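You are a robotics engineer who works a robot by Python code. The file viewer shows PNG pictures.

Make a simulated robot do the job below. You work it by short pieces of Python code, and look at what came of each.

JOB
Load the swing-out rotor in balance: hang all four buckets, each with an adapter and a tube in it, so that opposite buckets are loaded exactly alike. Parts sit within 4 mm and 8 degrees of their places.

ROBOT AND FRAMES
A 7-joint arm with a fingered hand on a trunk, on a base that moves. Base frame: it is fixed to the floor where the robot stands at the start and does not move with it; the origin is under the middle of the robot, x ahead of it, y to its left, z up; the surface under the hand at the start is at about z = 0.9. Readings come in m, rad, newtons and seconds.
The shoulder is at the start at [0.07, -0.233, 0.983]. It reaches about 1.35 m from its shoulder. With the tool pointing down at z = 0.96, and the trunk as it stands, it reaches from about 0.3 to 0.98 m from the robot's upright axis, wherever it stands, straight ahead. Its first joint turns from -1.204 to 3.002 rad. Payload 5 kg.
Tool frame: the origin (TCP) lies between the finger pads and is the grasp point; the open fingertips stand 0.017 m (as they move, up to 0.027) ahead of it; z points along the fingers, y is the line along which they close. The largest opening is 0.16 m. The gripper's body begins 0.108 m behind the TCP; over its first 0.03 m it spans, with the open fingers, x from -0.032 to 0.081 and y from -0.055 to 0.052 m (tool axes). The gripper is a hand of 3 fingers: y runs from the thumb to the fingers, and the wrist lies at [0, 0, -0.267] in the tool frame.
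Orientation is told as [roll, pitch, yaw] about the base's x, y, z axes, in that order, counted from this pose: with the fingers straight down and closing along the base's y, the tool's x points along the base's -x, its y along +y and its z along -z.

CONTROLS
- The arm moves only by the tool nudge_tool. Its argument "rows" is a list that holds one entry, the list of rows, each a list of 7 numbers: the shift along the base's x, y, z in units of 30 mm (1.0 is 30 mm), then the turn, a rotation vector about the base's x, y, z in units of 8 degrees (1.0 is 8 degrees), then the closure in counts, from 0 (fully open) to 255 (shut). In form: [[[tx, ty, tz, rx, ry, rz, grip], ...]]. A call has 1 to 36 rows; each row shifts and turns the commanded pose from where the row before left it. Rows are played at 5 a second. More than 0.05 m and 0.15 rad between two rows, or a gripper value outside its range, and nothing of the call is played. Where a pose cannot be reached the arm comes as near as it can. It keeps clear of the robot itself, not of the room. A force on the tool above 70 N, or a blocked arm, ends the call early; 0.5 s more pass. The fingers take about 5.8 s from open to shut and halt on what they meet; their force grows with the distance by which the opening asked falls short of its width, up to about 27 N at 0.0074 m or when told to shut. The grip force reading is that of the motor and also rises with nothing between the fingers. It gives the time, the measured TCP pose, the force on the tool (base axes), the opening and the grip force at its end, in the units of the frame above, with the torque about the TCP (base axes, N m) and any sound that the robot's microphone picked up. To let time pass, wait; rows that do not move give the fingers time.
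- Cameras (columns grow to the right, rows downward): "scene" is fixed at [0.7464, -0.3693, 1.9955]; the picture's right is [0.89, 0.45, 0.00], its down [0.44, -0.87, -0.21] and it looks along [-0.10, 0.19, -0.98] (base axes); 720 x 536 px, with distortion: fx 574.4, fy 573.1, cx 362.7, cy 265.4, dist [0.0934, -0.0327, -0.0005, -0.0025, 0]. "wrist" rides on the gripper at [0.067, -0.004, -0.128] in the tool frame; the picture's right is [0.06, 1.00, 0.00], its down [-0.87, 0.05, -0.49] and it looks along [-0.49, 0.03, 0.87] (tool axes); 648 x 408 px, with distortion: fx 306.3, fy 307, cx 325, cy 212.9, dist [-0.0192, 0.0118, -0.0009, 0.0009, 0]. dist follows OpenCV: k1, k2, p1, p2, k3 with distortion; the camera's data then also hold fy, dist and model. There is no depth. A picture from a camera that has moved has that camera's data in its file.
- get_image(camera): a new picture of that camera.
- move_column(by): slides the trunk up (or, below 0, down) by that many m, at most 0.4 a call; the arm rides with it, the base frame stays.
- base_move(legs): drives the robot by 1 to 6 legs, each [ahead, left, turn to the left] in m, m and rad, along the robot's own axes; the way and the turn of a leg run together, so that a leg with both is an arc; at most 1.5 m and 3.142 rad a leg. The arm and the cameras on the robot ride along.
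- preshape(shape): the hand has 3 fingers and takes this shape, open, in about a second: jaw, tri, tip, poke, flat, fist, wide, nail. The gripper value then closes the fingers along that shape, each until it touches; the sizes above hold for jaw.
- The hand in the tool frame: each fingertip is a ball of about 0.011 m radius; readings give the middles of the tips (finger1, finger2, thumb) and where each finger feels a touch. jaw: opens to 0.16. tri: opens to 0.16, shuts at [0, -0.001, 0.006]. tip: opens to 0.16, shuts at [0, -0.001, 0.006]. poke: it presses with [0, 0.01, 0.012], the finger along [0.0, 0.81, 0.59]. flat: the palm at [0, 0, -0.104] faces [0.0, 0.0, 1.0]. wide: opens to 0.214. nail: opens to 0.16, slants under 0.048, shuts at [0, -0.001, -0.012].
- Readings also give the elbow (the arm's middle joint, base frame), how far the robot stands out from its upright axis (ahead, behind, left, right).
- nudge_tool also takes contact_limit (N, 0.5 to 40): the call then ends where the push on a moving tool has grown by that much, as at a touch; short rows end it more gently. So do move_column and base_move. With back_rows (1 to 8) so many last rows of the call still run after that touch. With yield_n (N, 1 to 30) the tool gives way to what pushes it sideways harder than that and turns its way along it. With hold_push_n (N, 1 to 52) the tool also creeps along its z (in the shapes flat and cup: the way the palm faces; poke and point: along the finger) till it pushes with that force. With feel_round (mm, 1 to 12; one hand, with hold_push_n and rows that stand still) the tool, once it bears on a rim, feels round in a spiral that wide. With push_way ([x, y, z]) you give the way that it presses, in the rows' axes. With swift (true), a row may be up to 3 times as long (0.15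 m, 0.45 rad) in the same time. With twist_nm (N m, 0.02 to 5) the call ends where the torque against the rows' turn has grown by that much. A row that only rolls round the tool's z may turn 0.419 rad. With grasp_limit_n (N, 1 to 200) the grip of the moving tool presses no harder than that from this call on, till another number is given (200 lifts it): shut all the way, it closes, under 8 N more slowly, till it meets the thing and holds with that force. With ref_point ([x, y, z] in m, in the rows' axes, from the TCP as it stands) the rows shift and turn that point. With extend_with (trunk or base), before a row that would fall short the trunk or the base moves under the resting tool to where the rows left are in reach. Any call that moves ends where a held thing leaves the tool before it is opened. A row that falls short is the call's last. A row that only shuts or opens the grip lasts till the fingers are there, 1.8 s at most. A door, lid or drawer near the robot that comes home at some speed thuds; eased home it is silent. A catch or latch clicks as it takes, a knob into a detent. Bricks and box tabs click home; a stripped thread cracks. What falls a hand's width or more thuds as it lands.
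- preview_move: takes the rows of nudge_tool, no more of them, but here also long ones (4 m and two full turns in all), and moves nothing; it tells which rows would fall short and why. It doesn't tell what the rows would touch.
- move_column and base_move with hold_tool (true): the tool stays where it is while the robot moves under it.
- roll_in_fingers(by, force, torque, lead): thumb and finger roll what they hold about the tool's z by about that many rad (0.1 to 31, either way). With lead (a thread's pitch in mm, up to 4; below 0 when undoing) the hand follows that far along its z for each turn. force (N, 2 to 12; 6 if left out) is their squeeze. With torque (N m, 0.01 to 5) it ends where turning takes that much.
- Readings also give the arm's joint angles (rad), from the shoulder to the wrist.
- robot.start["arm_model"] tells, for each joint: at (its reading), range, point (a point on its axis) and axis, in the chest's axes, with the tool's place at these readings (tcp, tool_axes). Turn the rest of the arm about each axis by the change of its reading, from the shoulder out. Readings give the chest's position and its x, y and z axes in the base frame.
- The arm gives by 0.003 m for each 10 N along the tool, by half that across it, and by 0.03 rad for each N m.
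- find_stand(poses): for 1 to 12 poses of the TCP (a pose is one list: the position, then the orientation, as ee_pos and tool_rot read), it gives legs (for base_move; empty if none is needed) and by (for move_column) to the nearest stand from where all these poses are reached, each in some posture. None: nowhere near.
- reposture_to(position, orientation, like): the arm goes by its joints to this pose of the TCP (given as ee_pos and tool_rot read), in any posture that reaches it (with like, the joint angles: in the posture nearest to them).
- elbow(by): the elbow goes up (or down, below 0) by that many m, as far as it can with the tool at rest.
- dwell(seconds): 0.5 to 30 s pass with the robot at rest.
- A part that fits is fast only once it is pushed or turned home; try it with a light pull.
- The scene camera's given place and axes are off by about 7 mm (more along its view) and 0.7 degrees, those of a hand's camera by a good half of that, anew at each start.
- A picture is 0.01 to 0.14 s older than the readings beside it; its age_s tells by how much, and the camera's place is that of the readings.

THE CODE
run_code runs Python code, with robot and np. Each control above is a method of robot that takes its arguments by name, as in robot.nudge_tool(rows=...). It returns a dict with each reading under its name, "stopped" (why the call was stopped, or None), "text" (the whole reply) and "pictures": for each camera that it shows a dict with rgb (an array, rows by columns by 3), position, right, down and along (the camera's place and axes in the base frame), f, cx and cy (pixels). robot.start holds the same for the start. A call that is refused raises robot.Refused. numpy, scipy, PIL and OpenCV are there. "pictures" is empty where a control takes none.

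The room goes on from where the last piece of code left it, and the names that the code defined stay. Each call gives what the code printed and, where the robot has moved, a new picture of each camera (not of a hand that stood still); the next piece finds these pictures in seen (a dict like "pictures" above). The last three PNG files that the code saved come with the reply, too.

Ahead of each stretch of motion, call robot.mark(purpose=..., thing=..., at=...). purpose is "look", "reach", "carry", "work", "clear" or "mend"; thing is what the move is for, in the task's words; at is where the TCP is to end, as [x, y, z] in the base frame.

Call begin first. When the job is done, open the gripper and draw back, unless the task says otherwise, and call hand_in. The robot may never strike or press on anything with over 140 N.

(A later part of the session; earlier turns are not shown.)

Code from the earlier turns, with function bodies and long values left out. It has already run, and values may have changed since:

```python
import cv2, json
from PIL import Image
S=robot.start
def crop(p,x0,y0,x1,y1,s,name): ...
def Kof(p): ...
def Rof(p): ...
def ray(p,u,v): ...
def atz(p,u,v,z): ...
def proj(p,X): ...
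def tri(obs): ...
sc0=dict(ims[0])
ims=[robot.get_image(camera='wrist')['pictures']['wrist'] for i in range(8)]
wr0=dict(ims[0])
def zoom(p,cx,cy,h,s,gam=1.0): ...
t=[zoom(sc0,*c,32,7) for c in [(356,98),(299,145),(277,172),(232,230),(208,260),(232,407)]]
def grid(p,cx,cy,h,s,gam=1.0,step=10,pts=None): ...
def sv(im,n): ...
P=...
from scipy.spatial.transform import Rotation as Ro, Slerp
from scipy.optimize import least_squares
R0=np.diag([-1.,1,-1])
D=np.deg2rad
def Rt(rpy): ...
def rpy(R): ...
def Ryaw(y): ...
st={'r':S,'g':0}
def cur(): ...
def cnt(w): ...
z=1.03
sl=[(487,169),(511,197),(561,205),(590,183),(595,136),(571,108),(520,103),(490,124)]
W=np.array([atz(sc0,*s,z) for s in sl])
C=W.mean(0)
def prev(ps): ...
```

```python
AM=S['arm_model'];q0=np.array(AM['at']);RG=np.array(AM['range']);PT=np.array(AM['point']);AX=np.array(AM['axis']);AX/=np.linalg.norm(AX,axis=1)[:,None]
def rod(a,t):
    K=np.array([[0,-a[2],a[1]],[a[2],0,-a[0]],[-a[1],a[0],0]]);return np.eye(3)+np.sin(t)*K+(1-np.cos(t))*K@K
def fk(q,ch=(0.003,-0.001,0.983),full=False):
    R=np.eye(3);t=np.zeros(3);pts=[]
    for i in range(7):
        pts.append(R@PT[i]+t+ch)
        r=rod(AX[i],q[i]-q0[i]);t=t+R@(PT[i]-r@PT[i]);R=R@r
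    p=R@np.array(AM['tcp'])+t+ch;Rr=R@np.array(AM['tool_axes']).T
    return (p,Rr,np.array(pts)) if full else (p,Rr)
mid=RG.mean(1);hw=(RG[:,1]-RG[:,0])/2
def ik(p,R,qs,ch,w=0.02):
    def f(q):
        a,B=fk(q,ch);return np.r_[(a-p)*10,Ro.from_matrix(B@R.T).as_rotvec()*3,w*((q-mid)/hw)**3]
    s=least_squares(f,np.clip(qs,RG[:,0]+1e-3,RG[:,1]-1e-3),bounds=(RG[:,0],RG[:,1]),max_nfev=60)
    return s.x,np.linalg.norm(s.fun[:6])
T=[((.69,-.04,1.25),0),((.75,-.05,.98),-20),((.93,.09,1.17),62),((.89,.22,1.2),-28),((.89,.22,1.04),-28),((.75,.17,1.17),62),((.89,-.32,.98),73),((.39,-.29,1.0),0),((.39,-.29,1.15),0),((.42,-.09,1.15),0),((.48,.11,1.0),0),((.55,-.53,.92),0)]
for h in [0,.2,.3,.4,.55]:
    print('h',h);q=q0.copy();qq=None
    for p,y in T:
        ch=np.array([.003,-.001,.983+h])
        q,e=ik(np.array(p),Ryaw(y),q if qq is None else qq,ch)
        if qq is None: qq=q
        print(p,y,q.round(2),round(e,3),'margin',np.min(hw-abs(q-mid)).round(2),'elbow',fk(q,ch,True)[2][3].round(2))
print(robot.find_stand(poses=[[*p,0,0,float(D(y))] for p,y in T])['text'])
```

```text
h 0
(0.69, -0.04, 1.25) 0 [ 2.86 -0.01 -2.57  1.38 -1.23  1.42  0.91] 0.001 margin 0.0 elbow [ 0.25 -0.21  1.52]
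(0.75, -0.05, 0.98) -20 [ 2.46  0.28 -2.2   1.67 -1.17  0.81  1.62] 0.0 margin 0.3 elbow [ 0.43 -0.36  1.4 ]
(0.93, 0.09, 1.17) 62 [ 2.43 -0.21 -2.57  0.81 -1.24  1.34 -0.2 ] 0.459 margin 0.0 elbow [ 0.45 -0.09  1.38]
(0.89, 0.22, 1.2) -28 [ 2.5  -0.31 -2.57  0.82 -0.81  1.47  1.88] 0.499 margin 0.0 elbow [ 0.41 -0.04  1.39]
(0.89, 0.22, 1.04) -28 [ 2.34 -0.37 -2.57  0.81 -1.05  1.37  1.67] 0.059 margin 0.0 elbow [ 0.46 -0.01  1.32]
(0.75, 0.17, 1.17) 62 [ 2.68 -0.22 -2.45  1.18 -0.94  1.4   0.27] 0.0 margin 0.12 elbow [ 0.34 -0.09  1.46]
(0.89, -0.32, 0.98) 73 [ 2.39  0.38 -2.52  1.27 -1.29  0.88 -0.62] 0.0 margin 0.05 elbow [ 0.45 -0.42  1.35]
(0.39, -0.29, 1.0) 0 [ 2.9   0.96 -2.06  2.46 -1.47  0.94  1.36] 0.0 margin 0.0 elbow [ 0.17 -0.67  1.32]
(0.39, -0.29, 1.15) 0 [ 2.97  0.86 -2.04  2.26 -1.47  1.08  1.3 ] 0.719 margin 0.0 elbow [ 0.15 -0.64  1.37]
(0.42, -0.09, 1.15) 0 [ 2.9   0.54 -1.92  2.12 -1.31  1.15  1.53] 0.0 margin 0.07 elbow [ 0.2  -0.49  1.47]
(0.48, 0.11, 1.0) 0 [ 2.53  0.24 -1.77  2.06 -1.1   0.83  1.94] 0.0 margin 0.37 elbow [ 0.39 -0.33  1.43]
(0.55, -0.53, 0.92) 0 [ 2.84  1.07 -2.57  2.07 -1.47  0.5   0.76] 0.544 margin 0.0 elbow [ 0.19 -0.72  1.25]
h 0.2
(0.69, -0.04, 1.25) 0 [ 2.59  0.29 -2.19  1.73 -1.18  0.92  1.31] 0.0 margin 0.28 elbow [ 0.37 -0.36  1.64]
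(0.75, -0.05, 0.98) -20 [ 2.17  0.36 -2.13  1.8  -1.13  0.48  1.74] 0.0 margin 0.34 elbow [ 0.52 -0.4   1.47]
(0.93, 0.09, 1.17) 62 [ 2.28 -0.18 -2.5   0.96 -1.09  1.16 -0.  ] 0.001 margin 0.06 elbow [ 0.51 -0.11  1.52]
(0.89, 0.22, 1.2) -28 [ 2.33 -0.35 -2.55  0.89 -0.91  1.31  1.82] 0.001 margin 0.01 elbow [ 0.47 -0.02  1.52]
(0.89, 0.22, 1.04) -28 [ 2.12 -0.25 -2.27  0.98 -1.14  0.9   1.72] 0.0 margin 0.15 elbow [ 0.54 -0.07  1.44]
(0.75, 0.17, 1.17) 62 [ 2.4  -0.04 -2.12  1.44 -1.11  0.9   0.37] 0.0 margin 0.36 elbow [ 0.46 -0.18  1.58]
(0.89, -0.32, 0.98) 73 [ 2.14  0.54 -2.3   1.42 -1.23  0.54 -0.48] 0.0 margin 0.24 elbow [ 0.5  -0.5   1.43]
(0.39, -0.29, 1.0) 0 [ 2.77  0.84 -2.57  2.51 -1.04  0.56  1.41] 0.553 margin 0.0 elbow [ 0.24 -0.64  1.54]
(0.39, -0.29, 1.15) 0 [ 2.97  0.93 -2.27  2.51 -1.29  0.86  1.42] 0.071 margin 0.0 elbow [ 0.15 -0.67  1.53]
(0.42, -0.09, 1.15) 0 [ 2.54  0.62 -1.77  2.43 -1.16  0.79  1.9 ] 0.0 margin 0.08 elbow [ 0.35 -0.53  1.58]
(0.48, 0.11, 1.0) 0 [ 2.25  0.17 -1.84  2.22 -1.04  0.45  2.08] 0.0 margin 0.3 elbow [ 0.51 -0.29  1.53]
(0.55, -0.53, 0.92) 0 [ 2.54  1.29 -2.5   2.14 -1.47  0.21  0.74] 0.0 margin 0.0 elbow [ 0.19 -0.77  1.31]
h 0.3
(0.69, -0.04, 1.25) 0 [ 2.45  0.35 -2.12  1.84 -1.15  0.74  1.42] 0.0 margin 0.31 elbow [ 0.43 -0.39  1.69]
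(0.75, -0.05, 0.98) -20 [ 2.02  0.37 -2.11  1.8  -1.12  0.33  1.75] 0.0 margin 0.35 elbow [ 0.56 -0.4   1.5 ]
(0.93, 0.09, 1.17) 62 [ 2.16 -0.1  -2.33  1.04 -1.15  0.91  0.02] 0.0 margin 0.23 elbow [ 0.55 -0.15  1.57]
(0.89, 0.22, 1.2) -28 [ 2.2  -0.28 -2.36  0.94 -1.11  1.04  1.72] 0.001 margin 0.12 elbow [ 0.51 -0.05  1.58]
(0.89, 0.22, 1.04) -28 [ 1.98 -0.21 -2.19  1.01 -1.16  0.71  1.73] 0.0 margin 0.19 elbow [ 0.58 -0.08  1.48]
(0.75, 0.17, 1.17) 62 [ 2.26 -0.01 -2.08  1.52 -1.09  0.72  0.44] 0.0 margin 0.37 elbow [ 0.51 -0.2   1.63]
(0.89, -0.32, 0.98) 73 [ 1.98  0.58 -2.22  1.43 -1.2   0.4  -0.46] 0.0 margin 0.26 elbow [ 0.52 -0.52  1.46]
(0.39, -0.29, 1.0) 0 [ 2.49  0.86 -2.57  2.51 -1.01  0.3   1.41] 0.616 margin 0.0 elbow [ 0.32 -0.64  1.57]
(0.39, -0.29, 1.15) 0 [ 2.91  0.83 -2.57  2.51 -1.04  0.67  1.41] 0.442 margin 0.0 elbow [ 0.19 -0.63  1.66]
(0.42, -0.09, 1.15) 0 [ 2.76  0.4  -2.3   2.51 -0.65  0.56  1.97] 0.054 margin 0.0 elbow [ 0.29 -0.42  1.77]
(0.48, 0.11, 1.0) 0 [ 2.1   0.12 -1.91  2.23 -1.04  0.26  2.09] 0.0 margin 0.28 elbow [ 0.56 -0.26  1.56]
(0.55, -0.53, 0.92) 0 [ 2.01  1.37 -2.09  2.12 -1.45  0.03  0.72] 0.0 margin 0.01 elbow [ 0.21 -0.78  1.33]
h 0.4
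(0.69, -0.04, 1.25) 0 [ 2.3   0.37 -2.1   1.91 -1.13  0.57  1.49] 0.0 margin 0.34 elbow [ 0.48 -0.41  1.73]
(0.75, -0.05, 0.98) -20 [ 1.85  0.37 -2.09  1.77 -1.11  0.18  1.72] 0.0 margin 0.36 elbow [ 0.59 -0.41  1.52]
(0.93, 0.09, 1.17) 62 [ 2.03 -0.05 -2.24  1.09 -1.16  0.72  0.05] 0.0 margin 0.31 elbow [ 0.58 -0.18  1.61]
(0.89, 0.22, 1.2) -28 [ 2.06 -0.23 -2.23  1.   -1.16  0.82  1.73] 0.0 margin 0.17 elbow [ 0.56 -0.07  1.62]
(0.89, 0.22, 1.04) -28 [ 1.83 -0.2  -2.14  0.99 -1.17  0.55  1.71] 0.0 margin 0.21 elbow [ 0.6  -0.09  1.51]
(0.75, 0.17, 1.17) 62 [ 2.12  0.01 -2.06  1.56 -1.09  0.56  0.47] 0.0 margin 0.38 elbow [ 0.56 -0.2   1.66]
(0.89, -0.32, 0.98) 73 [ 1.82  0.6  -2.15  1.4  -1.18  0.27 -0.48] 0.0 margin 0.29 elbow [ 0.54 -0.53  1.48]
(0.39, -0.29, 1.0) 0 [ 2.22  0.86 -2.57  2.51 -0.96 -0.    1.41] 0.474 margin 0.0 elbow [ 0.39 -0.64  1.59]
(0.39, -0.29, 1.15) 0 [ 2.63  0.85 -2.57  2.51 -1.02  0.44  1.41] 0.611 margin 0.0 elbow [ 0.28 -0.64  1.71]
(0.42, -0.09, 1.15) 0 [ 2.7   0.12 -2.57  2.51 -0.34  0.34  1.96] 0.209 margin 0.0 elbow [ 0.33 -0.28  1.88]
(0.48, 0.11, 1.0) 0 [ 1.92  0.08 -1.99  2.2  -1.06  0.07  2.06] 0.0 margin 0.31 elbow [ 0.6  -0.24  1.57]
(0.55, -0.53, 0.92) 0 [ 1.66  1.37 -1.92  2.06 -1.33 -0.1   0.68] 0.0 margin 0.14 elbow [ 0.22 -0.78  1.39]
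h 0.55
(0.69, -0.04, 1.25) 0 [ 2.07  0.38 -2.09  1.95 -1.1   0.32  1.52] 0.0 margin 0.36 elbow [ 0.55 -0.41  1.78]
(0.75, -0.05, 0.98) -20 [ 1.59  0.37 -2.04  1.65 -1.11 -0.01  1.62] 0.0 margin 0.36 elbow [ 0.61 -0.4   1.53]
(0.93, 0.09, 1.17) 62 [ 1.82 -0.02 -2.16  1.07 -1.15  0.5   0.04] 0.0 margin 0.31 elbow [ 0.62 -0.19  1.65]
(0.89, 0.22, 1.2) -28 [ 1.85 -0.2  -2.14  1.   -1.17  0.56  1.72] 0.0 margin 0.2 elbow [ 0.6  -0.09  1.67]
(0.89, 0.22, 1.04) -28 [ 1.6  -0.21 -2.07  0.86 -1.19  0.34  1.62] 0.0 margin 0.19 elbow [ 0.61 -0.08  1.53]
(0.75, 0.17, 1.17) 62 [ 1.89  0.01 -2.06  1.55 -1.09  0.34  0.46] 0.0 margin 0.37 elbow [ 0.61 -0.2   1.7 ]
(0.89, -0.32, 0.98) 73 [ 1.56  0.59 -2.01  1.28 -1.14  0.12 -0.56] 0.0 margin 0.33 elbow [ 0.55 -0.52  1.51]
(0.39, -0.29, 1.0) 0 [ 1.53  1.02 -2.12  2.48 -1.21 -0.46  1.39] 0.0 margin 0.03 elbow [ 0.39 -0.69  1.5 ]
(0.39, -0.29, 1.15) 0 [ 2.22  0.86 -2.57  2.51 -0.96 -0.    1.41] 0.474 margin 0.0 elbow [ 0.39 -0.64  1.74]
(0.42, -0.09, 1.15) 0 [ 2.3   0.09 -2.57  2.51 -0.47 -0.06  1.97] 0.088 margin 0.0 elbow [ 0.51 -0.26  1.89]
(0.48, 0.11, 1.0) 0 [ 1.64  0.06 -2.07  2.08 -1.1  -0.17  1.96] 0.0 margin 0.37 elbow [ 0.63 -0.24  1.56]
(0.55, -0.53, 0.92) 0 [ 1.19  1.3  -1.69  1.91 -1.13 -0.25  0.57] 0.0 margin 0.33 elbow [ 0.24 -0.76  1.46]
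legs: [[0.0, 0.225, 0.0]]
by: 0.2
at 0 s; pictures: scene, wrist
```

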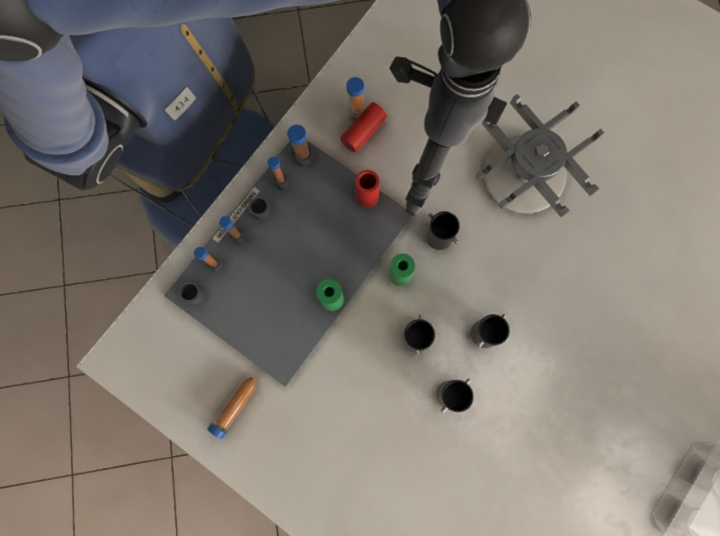

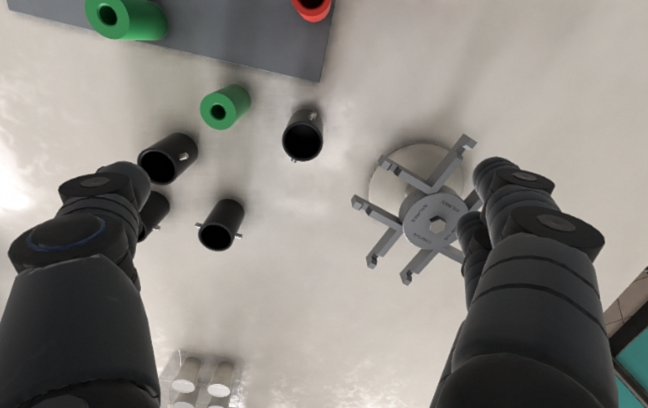

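```python
def Rzx(z,x):
    z=np.array(z,float);z/=np.linalg.norm(z);x=np.array(x,float);x-=z*(x@z);x/=np.linalg.norm(x);return np.c_[x,np.cross(z,x),z]
def Rtilt(az,t):  # fingers lean toward azimuth az by t deg, camera on upper side
    a=np.array([np.cos(D(az)),np.sin(D(az)),0]);return Rzx(a*np.sin(D(t))+[0,0,-np.cos(D(t))],a*np.cos(D(t))+[0,0,np.sin(D(t))])
TT=[((.93,.09,1.17),Ryaw(62)),((.89,.22,1.2),Ryaw(-28)),((.89,.22,1.04),Ryaw(-28)),((.89,-.32,.98),Ryaw(73)),((.39,-.3,1.0),Ryaw(0)),((.39,-.3,1.1),Ryaw(0)),((.42,-.09,1.0),Ryaw(0)),((.42,-.09,1.1),Ryaw(0)),((.48,.11,1.0),Ryaw(0)),((.55,-.54,.92),Ryaw(84)),((.52,.11,.92),Ryaw(-106)),((.755,.18,1.08),Rtilt(0,75)),((.80,.05,1.08),Rtilt(0,75)),((.80,.05,1.08),Rtilt(60,75)),((.755,.18,1.08),Rtilt(-40,75))]
RG_=RG.copy()
print([atz(sc0,*a,.9).round(3) for a in [(78,366),(376,0)]])
for by in [0,.1,.2]:
  for bx in [0,-.04]:
    for h in [.2,.3,.4,.55]:
        ch=np.array([.003+bx,by,.983+h]);out=[]
        for p,R in TT:
            best=(9,None)
            for j7 in [-1.5,1.5]:
                q,e=ik(np.array(p),R,np.array([2.1,.4,-2.1,1.8,-1.1,.4,j7]),ch,0.01)
                m=np.min((hw-abs(q-mid))[:6])
                s=e*10-m if e>0.003 else -m
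                if s<best[0]:best=(s,q)
            out.append(round(-best[0],2))
        print(bx,by,h,[float(o) for o in out])
```

```text
[array([ 0.257, -0.558,  0.9  ]), array([0.403, 0.377, 0.9  ])]
0 0 0.2 [0.06, 0.01, 0.15, 0.23, -5.38, -2.66, -1.57, 0.02, 0.3, 0.0, 0.35, 0.08, 0.24, 0.45, -8.13]
0 0 0.3 [0.23, 0.12, 0.19, 0.26, -6.0, -5.38, -2.19, -1.57, 0.28, 0.0, 0.37, 0.13, 0.3, 0.47, -9.0]
0 0 0.4 [0.31, 0.17, 0.21, 0.29, -4.59, -6.0, -0.91, -2.19, 0.31, 0.13, 0.43, 0.15, 0.19, 0.53, -9.0]
0 0 0.55 [0.31, 0.21, 0.2, 0.33, 0.03, -3.14, 0.12, 0.01, 0.37, 0.33, 0.42, 0.28, 0.37, 0.69, -9.0]
-0.04 0 0.2 [-0.62, 0.0, 0.07, 0.23, -2.45, 0.0, 0.03, 0.1, 0.37, 0.0, 0.43, 0.15, 0.31, 0.49, -7.61]
-0.04 0 0.3 [0.1, 0.03, 0.12, 0.26, -3.07, -2.45, 0.02, 0.03, 0.35, 0.05, 0.45, 0.2, 0.37, 0.57, -9.0]
-0.04 0 0.4 [0.24, 0.09, 0.13, 0.29, -1.76, -3.07, 0.05, 0.02, 0.38, 0.16, 0.44, 0.24, 0.33, 0.62, -9.0]
-0.04 0 0.55 [0.29, 0.13, 0.11, 0.32, 0.1, -0.39, 0.19, 0.09, 0.37, 0.33, 0.43, 0.32, 0.44, 0.77, -9.0]
0 0.1 0.2 [0.11, 0.13, 0.31, 0.2, -2.87, -2.78, -3.45, -0.84, 0.17, -4.19, 0.23, 0.14, 0.21, 0.44, -4.26]
0 0.1 0.3 [0.25, 0.29, 0.32, 0.23, -3.48, -2.87, -4.08, -3.45, 0.15, 0.0, 0.25, 0.19, 0.25, 0.46, -6.22]
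0 0.1 0.4 [0.31, 0.31, 0.32, 0.26, -2.15, -3.48, -2.75, -4.08, 0.18, 0.11, 0.31, -0.2, 0.22, 0.52, -7.9]
0 0.1 0.55 [0.32, 0.32, 0.31, 0.32, 0.09, -0.76, 0.08, -1.35, 0.31, 0.35, 0.41, 0.44, 0.41, 0.68, -9.0]
-0.04 0.1 0.2 [0.0, 0.0, 0.26, 0.2, -0.2, -0.84, -0.51, 0.06, 0.24, -1.07, 0.31, 0.21, 0.3, 0.5, -3.69]
-0.04 0.1 0.3 [0.17, 0.18, 0.3, 0.23, -0.8, -0.2, -1.12, -0.51, 0.23, 0.0, 0.33, 0.26, 0.34, 0.56, -5.43]
-0.04 0.1 0.4 [0.28, 0.29, 0.3, 0.26, 0.01, -0.8, 0.0, -1.12, 0.26, 0.13, 0.39, 0.24, 0.21, 0.62, -6.93]
-0.04 0.1 0.55 [0.3, 0.3, 0.29, 0.32, 0.16, 0.05, 0.15, 0.04, 0.37, 0.36, 0.41, 0.36, 0.51, 0.77, -8.32]
0 0.2 0.2 [0.11, 0.16, 0.31, 0.16, -8.44, -9.0, -3.31, -0.72, 0.07, -6.59, 0.14, 0.15, 0.17, 0.47, -0.73]
0 0.2 0.3 [0.23, 0.29, 0.32, 0.2, -6.43, -8.44, -3.94, -3.31, 0.06, -0.89, 0.16, 0.19, 0.2, 0.49, -2.88]
0 0.2 0.4 [0.29, 0.31, 0.33, 0.24, -2.65, -6.43, -2.6, -3.94, 0.09, 0.1, 0.23, -1.85, 0.28, 0.55, -4.69]
0 0.2 0.55 [0.31, 0.33, 0.33, 0.31, 0.2, 0.1, 0.08, -1.21, 0.23, 0.36, 0.31, 0.32, 0.46, 0.72, -7.15]
-0.04 0.2 0.2 [0.0, 0.04, 0.28, 0.16, -6.77, -8.39, -0.38, 0.06, 0.16, -3.37, 0.23, 0.22, 0.25, 0.56, -0.06]
-0.04 0.2 0.3 [0.17, 0.22, 0.3, 0.2, -4.27, -6.77, -0.99, -0.38, 0.14, 0.0, 0.25, 0.26, 0.28, 0.59, -2.0]
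-0.04 0.2 0.4 [0.27, 0.3, 0.31, 0.24, -0.29, -4.27, 0.01, -0.99, 0.17, 0.12, 0.31, -0.26, 0.36, 0.65, -3.63]
-0.04 0.2 0.55 [0.3, 0.31, 0.31, 0.3, 0.22, 0.03, 0.15, 0.05, 0.3, 0.36, 0.31, 0.37, 0.54, 0.8, -6.76]
at 0 s; pictures: none, as the robot has not moved
```

```python
def show(r):
    print({k:r[k] for k in ['stopped','time_s','ee_pos','wrist_force','wrist_torque','grip_width','gripper_force','joint angles'] if k in r},'rpy',np.rad2deg(r['tool_rot']).round(2))
    known={'time_s','ee_pos','tool_rot','wrist_force','wrist_torque','grip_width','gripper_force','shape','joint angles','elbow','trunk travel left (down, up)','robot x, y, heading','stands out','chest position','chest axes'}
    for l in r['text'].split('\n'):
        if l.split(':')[0] not in known: print('  ',l)
robot.mark(purpose='reach',thing='first bucket',at=[0.745,-0.055,0.98])
r=robot.move_column(by=0.4,hold_tool=True);st['r']=r;print(r['text'])
for q,y in [((.80,.05),-28),((.93,.09),62),((.885,.22),-28),((.885,.22),152),((.755,.18),62),((.755,.18),-118),((.89,-.32),73)]:
    print(q,y,prev([((.75,-.05,1.12),-20),((*q,1.15),y),((*q,1.04),y)]).split('\n')[0])
```

```text
time_s: 6.4
ee_pos: [0.6935, -0.0387, 1.248]
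tool_rot: [0.001, 0.002, -0.001]
wrist_force: [-0.2, 0.2, -0.7]
wrist_torque: [0.02, 0.02, 0.02]
grip_width: 0.1597
gripper_force: 0.0
shape: jaw
fingertips: [[0.015, 0.0899, 0.0066], [-0.0156, 0.0896, 0.007], [-0.0003, -0.0917, 0.0053]]
joint angles: [2.342, 0.354, -2.131, 1.92, -1.086, 0.583, 1.506]
elbow: [0.4716, -0.3974, 1.7407]
trunk travel left (down, up): [-0.773, 0.167]
robot x, y, heading: [-0.0012, 0.0018, -0.002]
stands out: [0.748, 0.28, 0.28, 0.493]
chest position: [0.006, -0.004, 1.3801]
chest axes: [[1.0, 0.0, -0.0043], [0.0, 1.0, 0.0026], [0.0043, -0.0026, 1.0]]
(0.8, 0.05) -28 every row is in reach
(0.93, 0.09) 62 every row is in reach
(0.885, 0.22) -28 every row is in reach
(0.885, 0.22) 152 every row is in reach
(0.755, 0.18) 62 every row is in reach
(0.755, 0.18) -118 would fall short: row 2, 3 (row 2: joint 5, 7 at its end (1 is at the shoulder); short by 0.061 m and 0.454 rad; another posture of the arm reaches the last pose; with extend_with the robot looks for a place from which the rows are in reach)
(0.89, -0.32) 73 every row is in reach
at 6 s; pictures: scene, wrist
```

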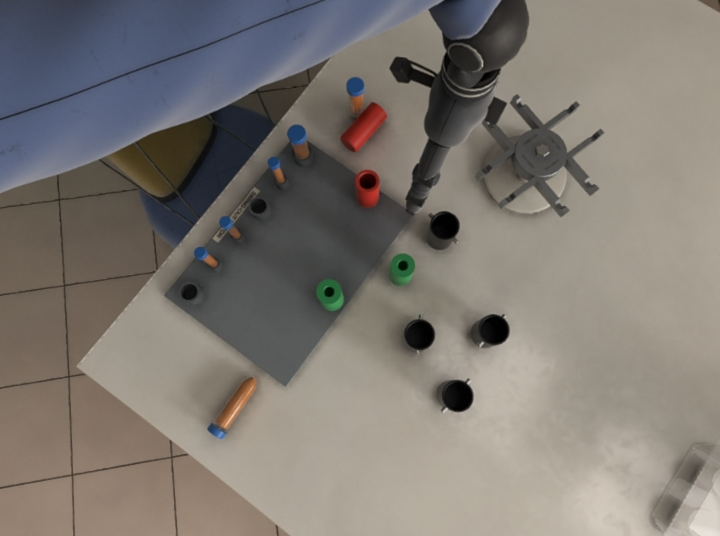

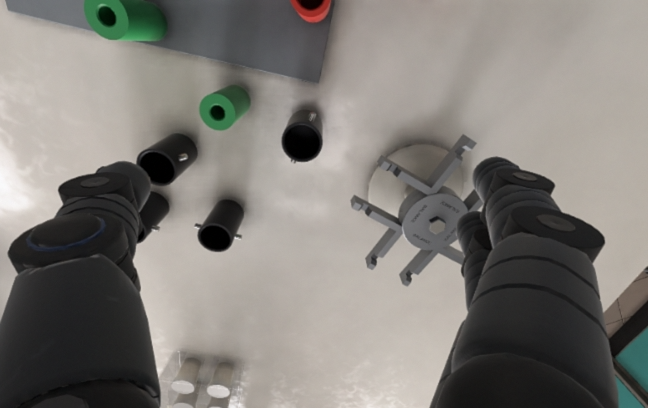

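```python
V={}
def snap(name,n=8,cam='wrist'):
    ims=[robot.get_image(camera=cam)['pictures'][cam] for i in range(n)]
    p=dict(ims[0]);p['rgb']=np.mean([i['rgb'] for i in ims],axis=0).round().astype(np.uint8);p['cam']=cam
    p['tp'],p['tR']=cur();p['tips']=np.array(st['r']['fingertips']);V[name]=p;return p
wr0.update(cam='wrist',tp=np.array(S['ee_pos']),tR=Rt(S['tool_rot']),tips=np.array(S['fingertips']));sc0['cam']='scene';V['w0']=wr0;V['s0']=sc0
def mkrows(wps,v=0.04,w=0.135,g=None,smooth=0.6,nmin=1,start=None,gspan=(0,0)):
    p,R=cur() if start is None else start
    segs=[]
    for q,Q in wps:
        q=np.array(q,float);Q=R if Q is None else Q
        rv=Ro.from_matrix(Q@R.T).as_rotvec();L=max(np.linalg.norm(q-p)/v,np.linalg.norm(rv)/w,1e-6)
        segs.append((p,R,q-p,rv,L));p,R=q,Q
    Lt=sum(s[4] for s in segs)
    def at(s):
        for a,A,d,rv,L in segs:
            if s<=L+1e-9: return a+d*s/L,Ro.from_rotvec(rv*s/L).as_matrix()@A
            s-=L
        return p,R
    n=max(nmin,int(np.ceil(Lt+(1.0 if Lt>1.5 else 0))))
    wt=np.ones(n)
    if Lt>1.5: wt[0]=wt[-1]=0.5
    ss=np.r_[0,np.cumsum(wt)]/wt.sum()*Lt
    PP=[];RR=[]
    for s in ss:
        h=min(smooth,s,Lt-s);h=max(h,0)
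        PP.append(np.mean([at(x)[0] for x in np.linspace(s-h,s+h,7)],axis=0));RR.append(at(s)[1])
    g0=st['g'];g=g0 if g is None else g;rows=[]
    for i in range(n):
        gi=g if (i+1)/n>gspan[0] else g0
        rows.append([float(x) for x in [*((PP[i+1]-PP[i])/.03),*(Ro.from_matrix(RR[i+1]@RR[i].T).as_rotvec()/D(8)),gi]])
    return rows
def go(wps,v=0.04,w=0.135,g=None,nmin=1,check=True,quiet=False,gspan=(0,0),smooth=0.6,tail=0,**kw):
    rows=mkrows(wps,v,w,g,smooth,nmin,gspan=gspan)
    rows+= [[0,0,0,0,0,0,rows[-1][6]]]*tail
    for i in range(0,len(rows),36):
        rr=rows[i:i+36]
        if check:
            t=robot.preview_move(rows=[rr])['text']
            if not t.startswith('every row'): raise RuntimeError(t)
        r=robot.nudge_tool(rows=[rr],**kw);st['r']=r;st['g']=rr[-1][6]
        if r['stopped']: break
    if not quiet: show(r)
    return r
r=go([((0.735,-0.05,1.13),Ryaw(-20))],g=cnt(0.14))
p=snap('w1');print(p['tR'].T@(p['position']-p['tp']),p['tR'].T@Rof(p).T)
crop(p,0,0,648,408,2,'a.png')
```

```text
{'stopped': None, 'time_s': 8.5, 'ee_pos': [0.7322, -0.0514, 1.1317], 'wrist_force': [0.6, -0.5, -0.3], 'wrist_torque': [-0.01, -0.01, -0.02], 'grip_width': 0.1384, 'gripper_force': 0.1, 'joint angles': [2.162, 0.349, -2.171, 1.869, -1.059, 0.415, 1.806]} rpy [ -0.17  -0.11 -19.88]
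   fingertips: [[0.015, 0.0799, 0.0074], [-0.0147, 0.0794, 0.0069], [0.0004, -0.082, 0.0055]]
   joints allow a turn about the tool's z of: [1.222, -4.887]
[ 0.0660206  -0.00383268 -0.12912138] [[ 6.11792909e-02 -8.69817244e-01 -4.89554059e-01]
 [ 9.98089824e-01  5.33694102e-02  2.99212872e-02]
 [ 8.33830487e-05 -4.90423662e-01  8.71495009e-01]]
at 9 s; pictures: scene, wrist, a.png
```

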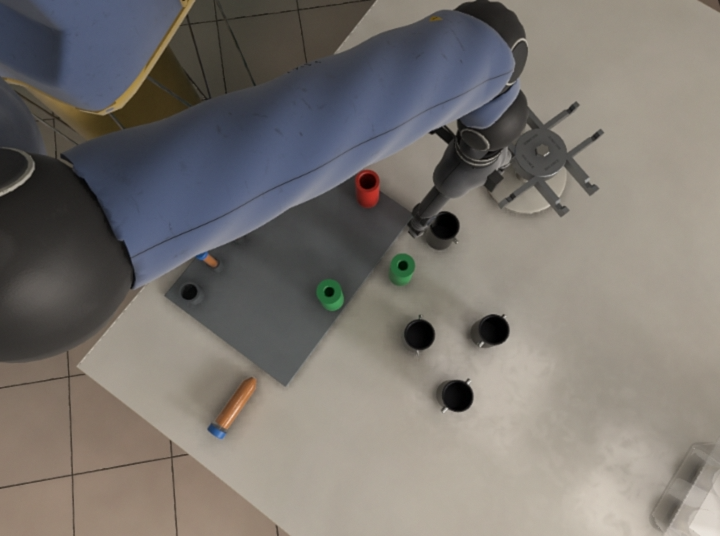

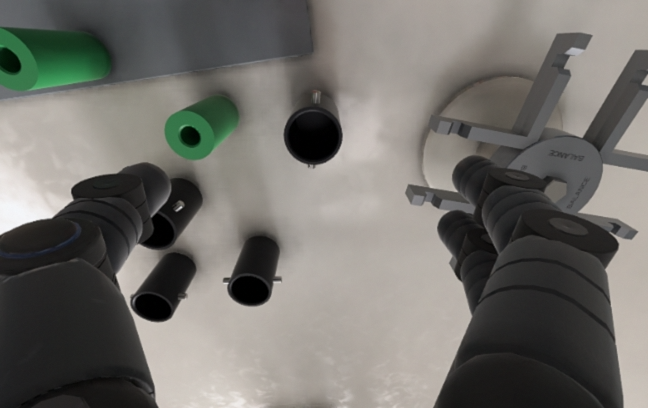

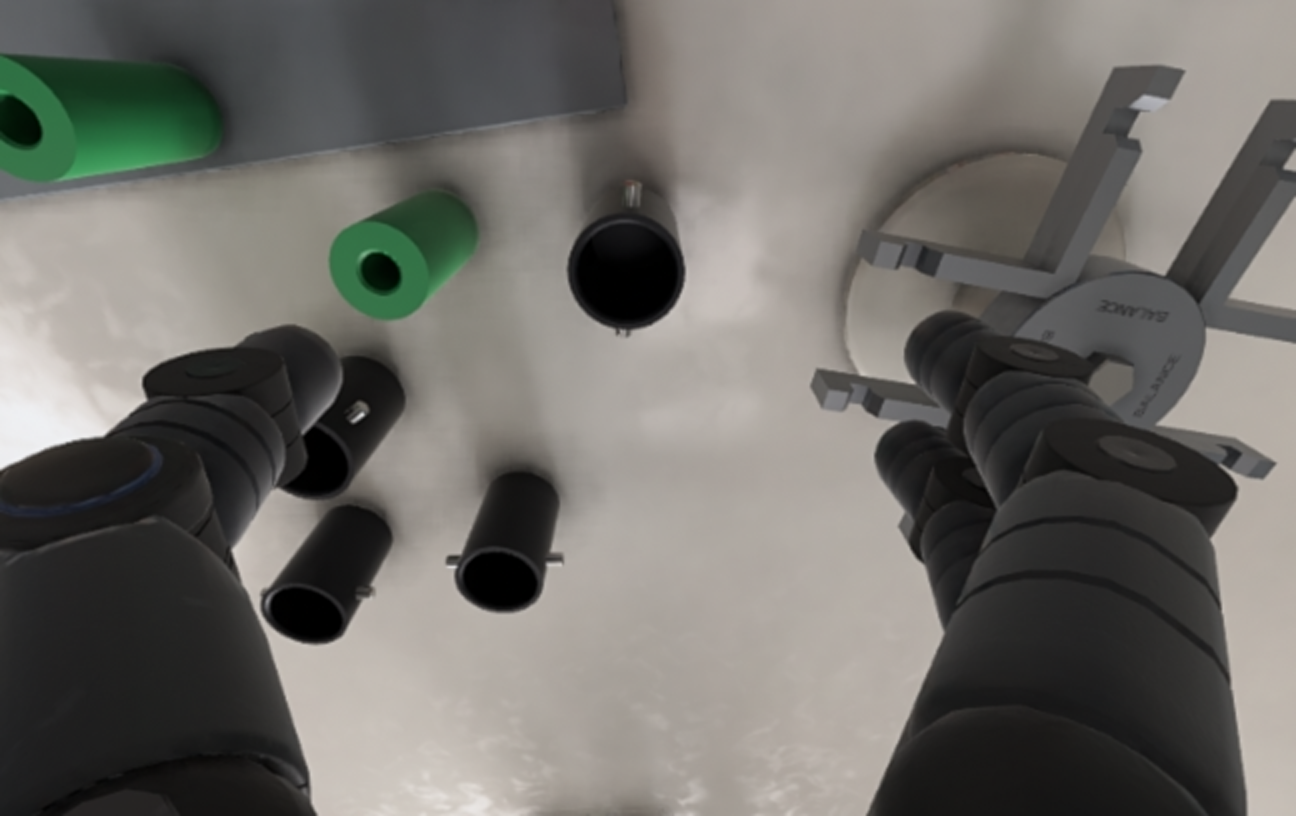

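```python
w1=V['w1']
sv(grid(w1,590,80,60,9,0.8),'a.png')
sv(grid(w1,455,160,60,9,0.8),'b.png')
sv(np.vstack([np.hstack([grid(w1,313,130,45,6,0.5),grid(w1,254,272,45,6,0.5)]),np.hstack([grid(wr0,303,135,30,9,0.5),grid(wr0,220,226,30,9,0.5)])]),'c.png')
r=robot.get_image(camera='wrist');print(r.keys(),r['text'])
```

```text
dict_keys(['stopped', 'text', 'taken', 'pictures']) taken
at 9 s; pictures: a.png, b.png, c.png
```

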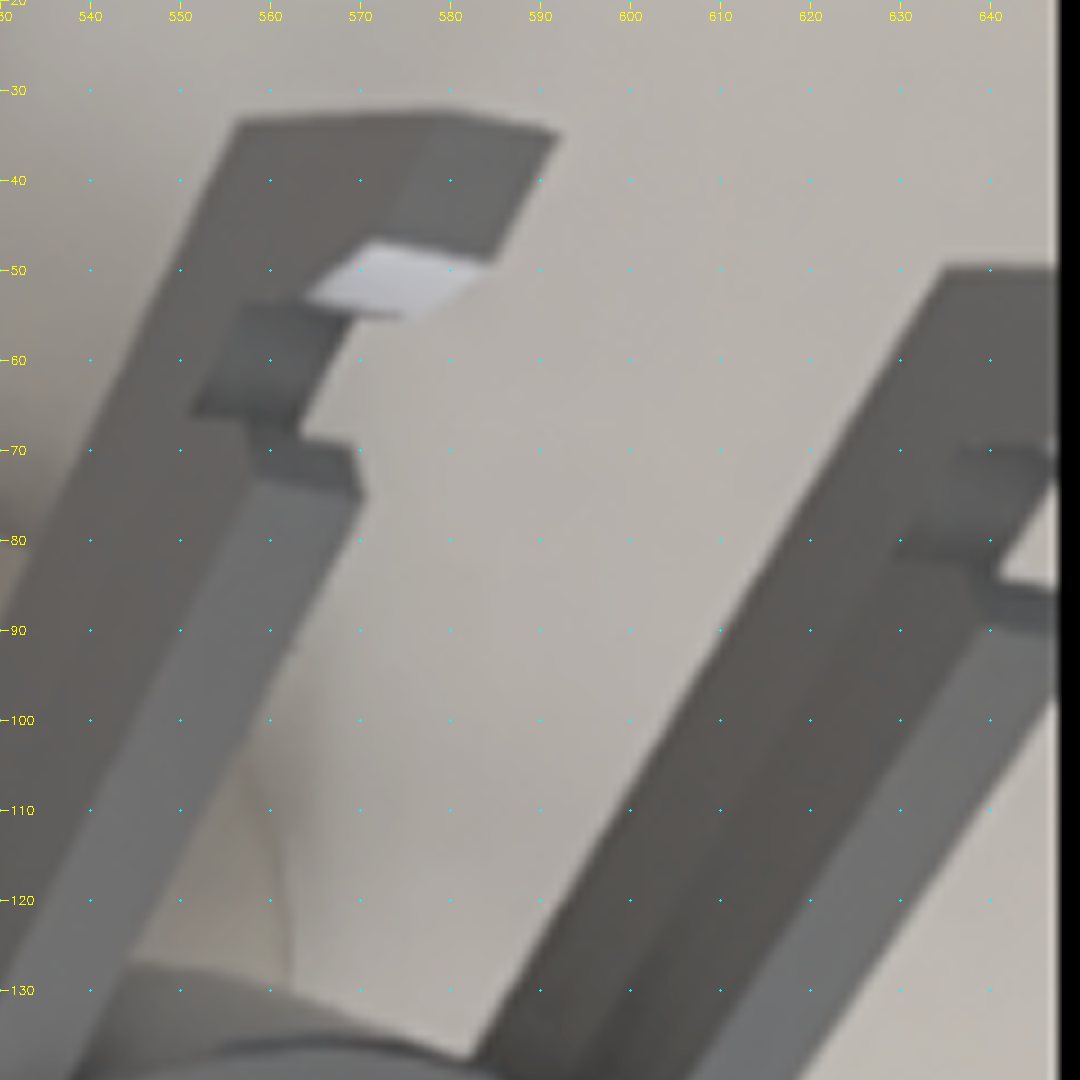

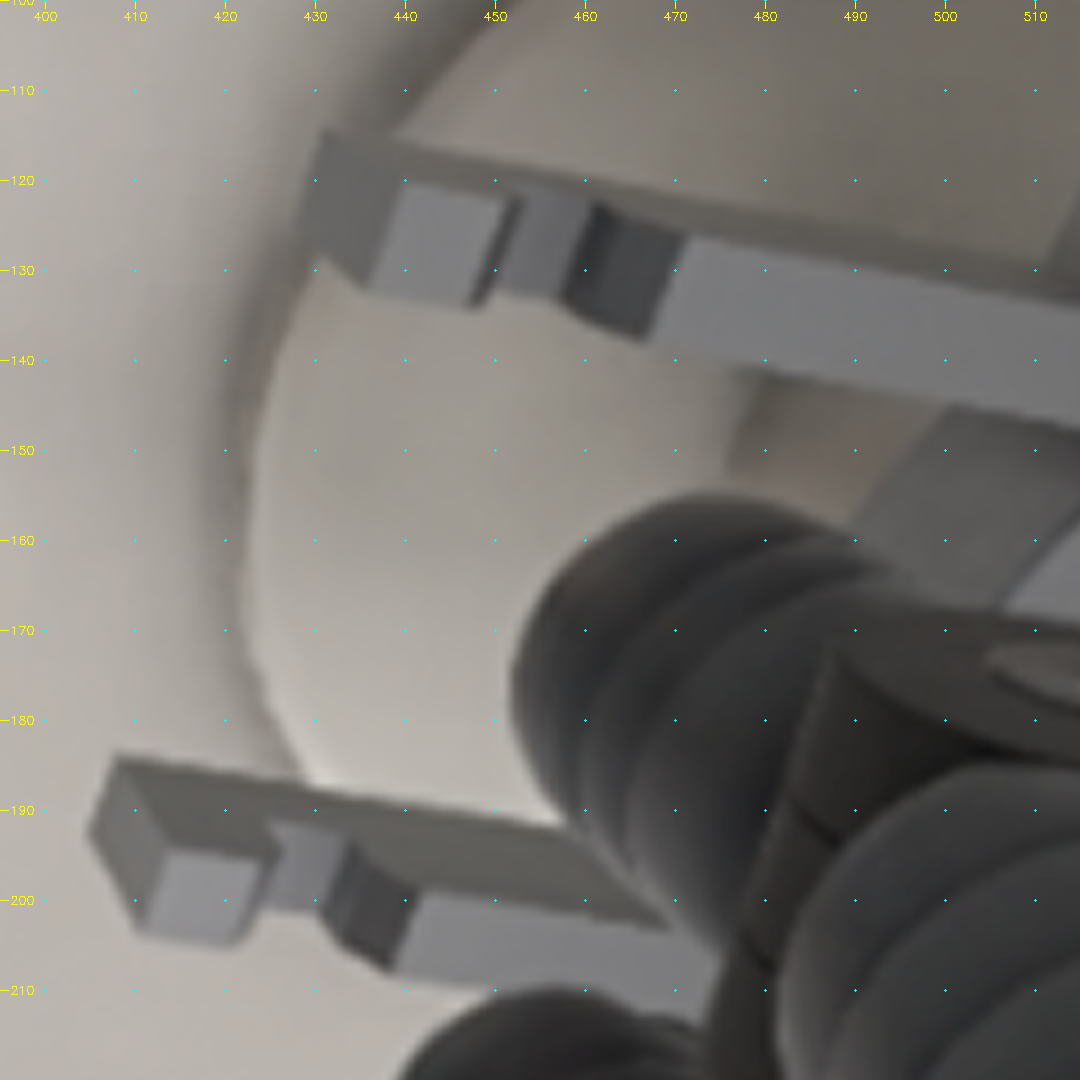

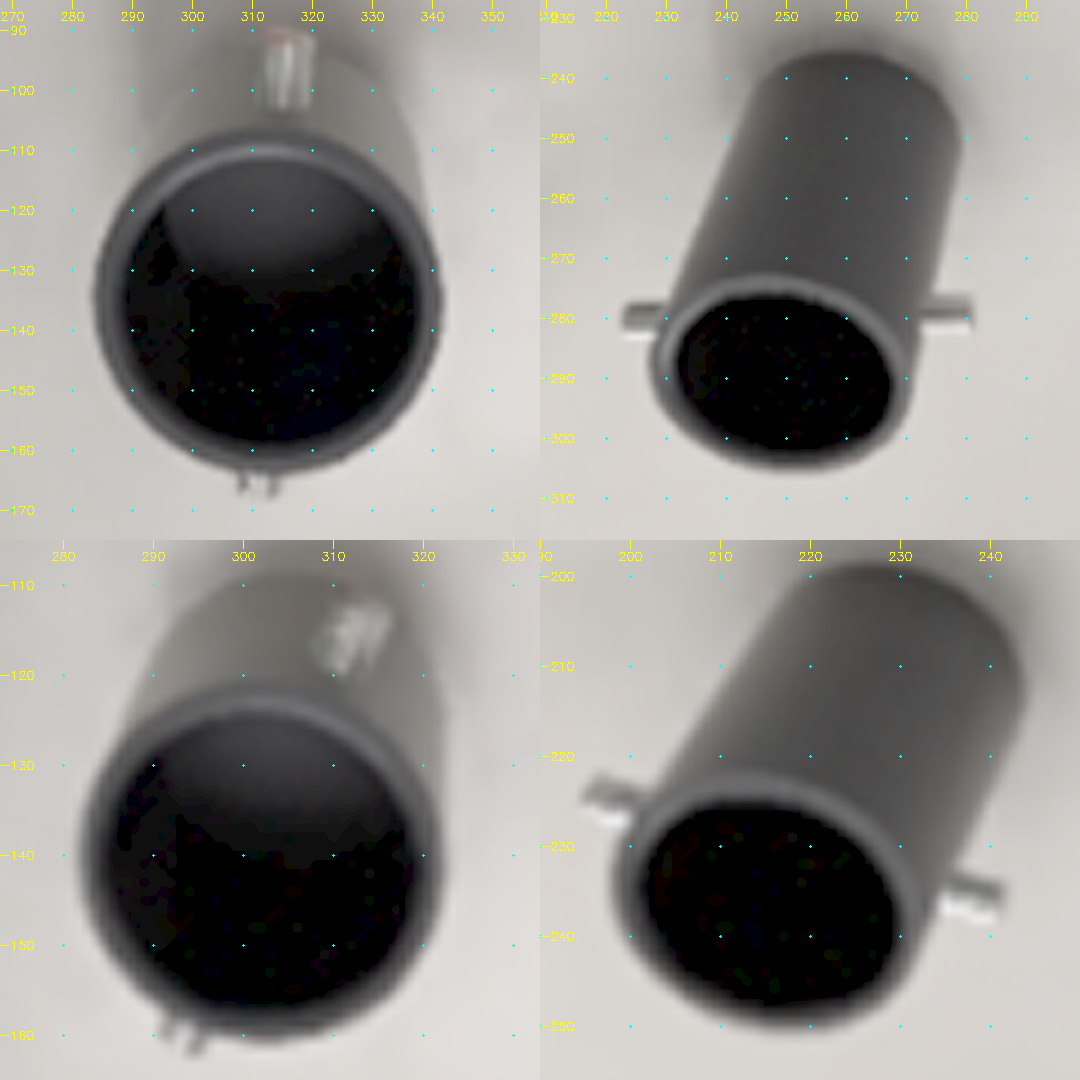

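```python
PR={}  # name -> value
PRI={} # name -> (mean, sigma)
def par(n,v,s=None):
    PR[n]=float(v)
    if s: PRI[n]=(float(v),s)
for i in range(3):
    par(f'wt{i}',0,.003);par(f'wr{i}',0,D(.4));par(f'st{i}',0,.008 if i<2 else .014);par(f'sr{i}',0,D(.7))
def addview(n):
    for i in range(3): par(f'{n}_t{i}',0,.0008);par(f'{n}_r{i}',0,.0015)
addview('w0');addview('w1')
def g3(P,n): return np.array([P[n+'0'],P[n+'1'],P[n+'2']])
def rv(v):
    t=np.linalg.norm(v);return np.eye(3) if t<1e-12 else rod(v/t,t)
def orth(R):
    u,s,vt=np.linalg.svd(R);return u@vt
def camof(n,P=None):
    P=PR if P is None else P
    p=V[n]
    if 'Rc' not in p: p['Rc']=orth(Rof(p)).T
    R=p['Rc'];o=np.array(p['position'])
    if p['cam']=='scene': o=o+R@g3(P,'st');R=R@rv(g3(P,'sr'))
    else:
        o=o+R@g3(P,'wt');R=R@rv(g3(P,'wr'))
        if n+'_t0' in P: o=o+g3(P,n+'_t');R=rv(g3(P,n+'_r'))@R
    q=dict(p);q.update(position=o,right=R[:,0],down=R[:,1],along=R[:,2]);return q
def proj(p,X):
    X=np.atleast_2d(np.array(X,float)); c=(X-p['position'])@Rof(p).T
    x=c[:,0]/c[:,2];y=c[:,1]/c[:,2];k1,k2,p1,p2,k3=p['dist'];r2=x*x+y*y;f=1+k1*r2+k2*r2*r2
    return np.c_[p['f']*(x*f+2*p1*x*y+p2*(r2+2*x*x))+p['cx'],p['fy']*(y*f+p1*(r2+2*y*y)+2*p2*x*y)+p['cy']]
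for n,v in dict(cx=.84,cy=.125,th=D(243),ti=.030,to=.038,re=.111,rs=.096,nw=.008,sw=.004,zt=1.03,zb=1.012,zs=1.02,hubR=.046,hubz=1.032).items(): par(n,v,.05)
par('z0',.9,.01)
def rot(k,r,t,z):
    cr,ct,cz=[compile(s,'','eval') for s in (r,t,z)]
    def f(P):
        a=P['th']+k*np.pi/2;R_,T_,Z_=eval(cr,{},P),eval(ct,{},P),eval(cz,{},P)
        return np.array([P['cx']+R_*np.cos(a)-T_*np.sin(a),P['cy']+R_*np.sin(a)+T_*np.cos(a),Z_])
    return f
PO=[] # (view,fn,uv,sigma)
def ro(v,txt):
    for l in txt.strip().split(';'):
        k,t,r,z,a,b=l.split();PO.append((v,rot('ABCD'.index(k),r,t,z),np.array([float(a),float(b)]),.4))
ro('w1','''A -to re zt 439.7 120.3;A -to rs+nw zt 451.3 122.2;A -to rs-nw zt 471.3 126.2;A -to re zb 431 114.3;A -ti re zt 435.8 132.3;A -ti rs+nw zt 447.3 134.3;A -ti rs-nw zt 466.8 138.2;
A ti re zt 413.5 194;A ti rs+nw zt 424 195.5;A ti rs-nw zt 441.7 199;A ti re zb 408 183.7;A to re zt 410.5 203.8;A to rs+nw zt 420.8 205.5;A to rs-nw zt 438.3 208.2;A to re zb 404.7 192.5;A ti rs+sw zs 424.7 191.2;A ti rs-sw zs 433.5 192.7;
D to re zt 578.7 32;D to re zb 556.3 33.3;D to rs+nw zt 571.5 46.7;D to rs-nw zt 558.5 73;D to rs-sw zs 551 66;D to rs+sw zs 557 53.7;D ti re zt 592.5 34.8;D ti rs+nw zt 584.7 49.5;D ti rs-nw zt 570.7 75.3;D -ti re zb 635 49.5''')
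ro('w0','''A -to re zt 384 160;A -to re zb 381.5 154;A -to rs-nw zt 402 170.3;A -ti re zt 380 166.5;A -ti rs+nw zt 386.7 170;A -ti rs-nw zt 397.7 176;A ti re zb 354.3 193.7;A ti re zt 355 201;A ti rs-nw zt 372.3 210;A to re zt 352 206.5;A to rs+nw zt 358 209.7;A to rs-nw zt 368.7 215.3;
D to re zb 463.3 133;D to rs+nw zt 466 144.7;D ti re zt 477 142;D ti rs+nw zt 472 148.3;B -ti rs-nw zt 382.7 256.5;B -ti re zt 372.7 268.7;B -to re zt 367.3 266.3;B -to re zb 365.3 256.7;B ti re zb 399 273;B ti re zt 402 283;B to re zt 407.3 285.5;B to rs-nw zt 418 273.7''')
ro('s0','''C to re zt 575.7 100.7;C ti re zt 579.3 104.5;C -ti re zt 600.3 128.3;C -to re zt 603.8 132.2;B to re zt 598.8 188;B ti re zb 589.5 195.7;B -ti re zt 569.2 209.8;B -to re zb 560.5 217;A -to re zb 474.5 176.7;A to re zb 500.8 208.7;D -to re zt 517 93.5;D -ti re zb 509.3 102.3''')
def ex(x,y,z):
    c=compile(f'({x},{y},{z})','','eval');return lambda P:np.array(eval(c,{'cos':np.cos,'sin':np.sin},P))
def po(v,f,u,w,s=.5): PO.append((v,f,np.array([u,w],float),s))
for n,(x,y,a) in dict(b1=(.745,-.06,-21),b2=(.79,-.26,-69),b3=(.90,-.195,75),b4=(.89,-.325,73.5)).items(): par(n+'x',x,.1);par(n+'y',y,.1);par(n+'a',D(a),.3)
for n,(x,y) in dict(g1=(.70,-.155),g2=(.61,-.25),r1=(.58,-.045),mc=(.68,-.045)).items(): par(n+'x',x,.1);par(n+'y',y,.1)
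for n,v in dict(bH=.09,bR=.026,bRi=.0225,pd=.015,pL=.036,aH=.08,aR=.021,gRi=.009,rRi=.015).items(): par(n,v,.02)
par('mat',.001,.001)
def pin(b,s): return ex(f'{b}x+{s}*pL*cos({b}a)',f'{b}y+{s}*pL*sin({b}a)','z0+bH-pd')
for v,b,s,u,w in [('w1','b1',-1,316.5,90.5),('w1','b1',1,311,167.5),('w1','b3',-1,222.5,280.5),('w1','b3',1,281,279.7),('w0','b1',-1,313.5,111.3),('w0','b1',1,292.8,161.3),('w0','b3',-1,195.3,224),('w0','b3',1,241.3,236),('s0','b1',-1,430,214.7),('s0','b1',1,458,242.7),('s0','b2',-1,421,315),('s0','b2',1,417.7,354.5),('s0','b3',1,505,315),('s0','b3',-1,479.5,346.3),('s0','b4',1,469.7,379.7),('s0','b4',-1,442.5,411.5)]: po(v,pin(b,s),u,w,.7)
mc=ex('mcx','mcy','z0+mat')
po('s0',mc,413.3,214.5,1);po('w0',mc,319.5,82,.7);po('w1',mc,312.7,52,.7)
n0=len(PO)
top=lambda b:ex(b+'x',b+'y','z0+bH' if b[0]=='b' else 'z0+aH')
for v,b,u,w in [('s0','b1',444.5,225),('s0','b2',419.3,334),('s0','b3',494,329.5),('s0','b4',457.5,395.5),('s0','g1',402.7,265.3),('s0','g2',329,291.8),('s0','r1',367.3,181),('w0','b1',302,141),('w0','b2',157,166.5),('w0','b3',215.7,236),('w0','g1',218,111.3),('w0','g2',107.3,14.5),('w1','b1',312.7,136),('w1','b3',249.5,289.5),('w1','b4',152,306.5),('w1','g1',189.5,136),('w1','g2',9,60)]: po(v,top(b),u,w,1.5)
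EO={} # key->(view,fn,uv,normals,sigma)
XR=[] # extra residual fns
class Rec(dict):
    def __init__(s,P): super().__init__(P);s.used=set()
    def __getitem__(s,k):
        v=super().__getitem__(k);s.used.add(k);return v
def solve(free=None,views=None,verbose=True):
    terms=[]
    byv={}
    for o in PO: byv.setdefault(o[0],[]).append(o)
    for v,os_ in byv.items():
        if views and v not in views: continue
        uv=np.array([o[2] for o in os_]);sg=np.array([o[3] for o in os_])[:,None]
        terms.append((('pts',v),lambda P,v=v,os_=os_,uv=uv,sg=sg:((proj(camof(v,P),[o[1](P) for o in os_])-uv)/sg).ravel()))
    for k,(v,f,uv,nr,sg) in EO.items():
        if views and v not in views: continue
        terms.append((k,lambda P,v=v,f=f,uv=uv,nr=nr,sg=sg:((proj(camof(v,P),f(P))-uv)*nr).sum(1)/sg))
    for i,f in enumerate(XR): terms.append((('x',i),f))
    deps=[]
    for k,f in terms:
        R_=Rec(PR);f(R_);deps.append([n for n in R_.used if free is None or n in free])
    keep=[i for i,d in enumerate(deps) if d];terms=[terms[i] for i in keep];deps=[deps[i] for i in keep]
    names=sorted(set(sum(deps,[])));ix={n:i for i,n in enumerate(names)}
    for it in range(12):
        H=np.zeros((len(names),)*2);gv=np.zeros(len(names));out={}
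        for (k,f),d in zip(terms,deps):
            r0=np.atleast_1d(f(PR));J=np.zeros((len(r0),len(d)))
            for j,n in enumerate(d):
                PR[n]+=1e-6;J[:,j]=(f(PR)-r0)/1e-6;PR[n]-=1e-6
            w=np.ones(len(r0)) if it<2 else 1/np.sqrt(1+(r0/1.5)**2)
            I=[ix[n] for n in d];H[np.ix_(I,I)]+=J.T@(J*w[:,None]);gv[I]+=J.T@(r0*w);out[k]=np.sqrt(np.mean(r0**2))
        for n in names:
            m,s=PRI.get(n,(PR[n],1));H[ix[n],ix[n]]+=1/s**2;gv[ix[n]]+=(PR[n]-m)/s**2
        dx=-np.linalg.solve(H,gv)
        for n in names: PR[n]+=dx[ix[n]]
        if it>2 and abs(dx).max()<1e-5: break
    SD.update(zip(names,np.sqrt(np.diag(np.linalg.inv(H)))))
    if verbose: print('bad:',{k:round(float(v),1) for k,v in out.items() if v>1.1})
SD={}
def pp(s): print(' '.join(f'{n}={PR[n]*(57.3 if n=="th" or n[-1]=="a" or n[:2] in("wr","sr") else 1000):.1f}({SD.get(n,0)*(57.3 if n=="th" or n[-1]=="a" or n[:2] in("wr","sr") else 1000):.1f})' for n in s.split()))
def rep():
    pp('wt0 wt1 wt2 wr0 wr1 wr2 st0 st1 st2 sr0 sr1 sr2');pp('z0 cx cy th ti to re rs nw sw zt zb zs hubR hubz');pp('bH bR bRi pd pL aH aR gRi rRi');pp('b1x b1y b1a b2x b2y b2a b3x b3y b3a b4x b4y b4a g1x g1y g2x g2y r1x r1y')
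solve();rep()
```

```text
bad: {}
wt0=4.2(2.4) wt1=2.0(2.5) wt2=0.5(2.7) wr0=0.4(0.1) wr1=0.2(0.2) wr2=0.1(0.3) st0=-3.1(5.3) st1=1.7(5.2) st2=13.5(7.3) sr0=-0.9(0.3) sr1=-0.5(0.3) sr2=-0.3(0.3)
z0=902.8(5.8) cx=832.6(3.2) cy=125.9(3.3) th=243.5(0.3) ti=27.9(0.3) to=37.5(0.3) re=111.4(1.0) rs=93.6(0.8) nw=8.5(0.1) sw=4.2(0.2) zt=1016.1(3.9) zb=992.7(4.0) zs=1004.3(4.0) hubR=46.0(0.0) hubz=1032.0(0.0)
bH=80.9(4.8) bR=26.0(0.0) bRi=22.5(0.0) pd=17.3(1.5) pL=36.5(0.4) aH=96.4(5.1) aR=21.0(0.0) gRi=9.0(0.0) rRi=15.0(0.0)
b1x=741.3(2.6) b1y=-60.6(2.5) b1a=-21.0(0.7) b2x=787.0(3.0) b2y=-255.3(3.0) b2a=-68.8(1.4) b3x=896.8(3.4) b3y=-190.3(2.9) b3a=75.5(0.9) b4x=888.2(3.5) b4y=-319.4(3.5) b4a=74.7(1.3) g1x=707.0(2.7) g1y=-161.2(2.7) g2x=615.3(2.8) g2y=-265.3(3.3) r1x=581.5(3.8) r1y=-53.6(3.9)
at 9 s; pictures: none, as the robot has not moved
```

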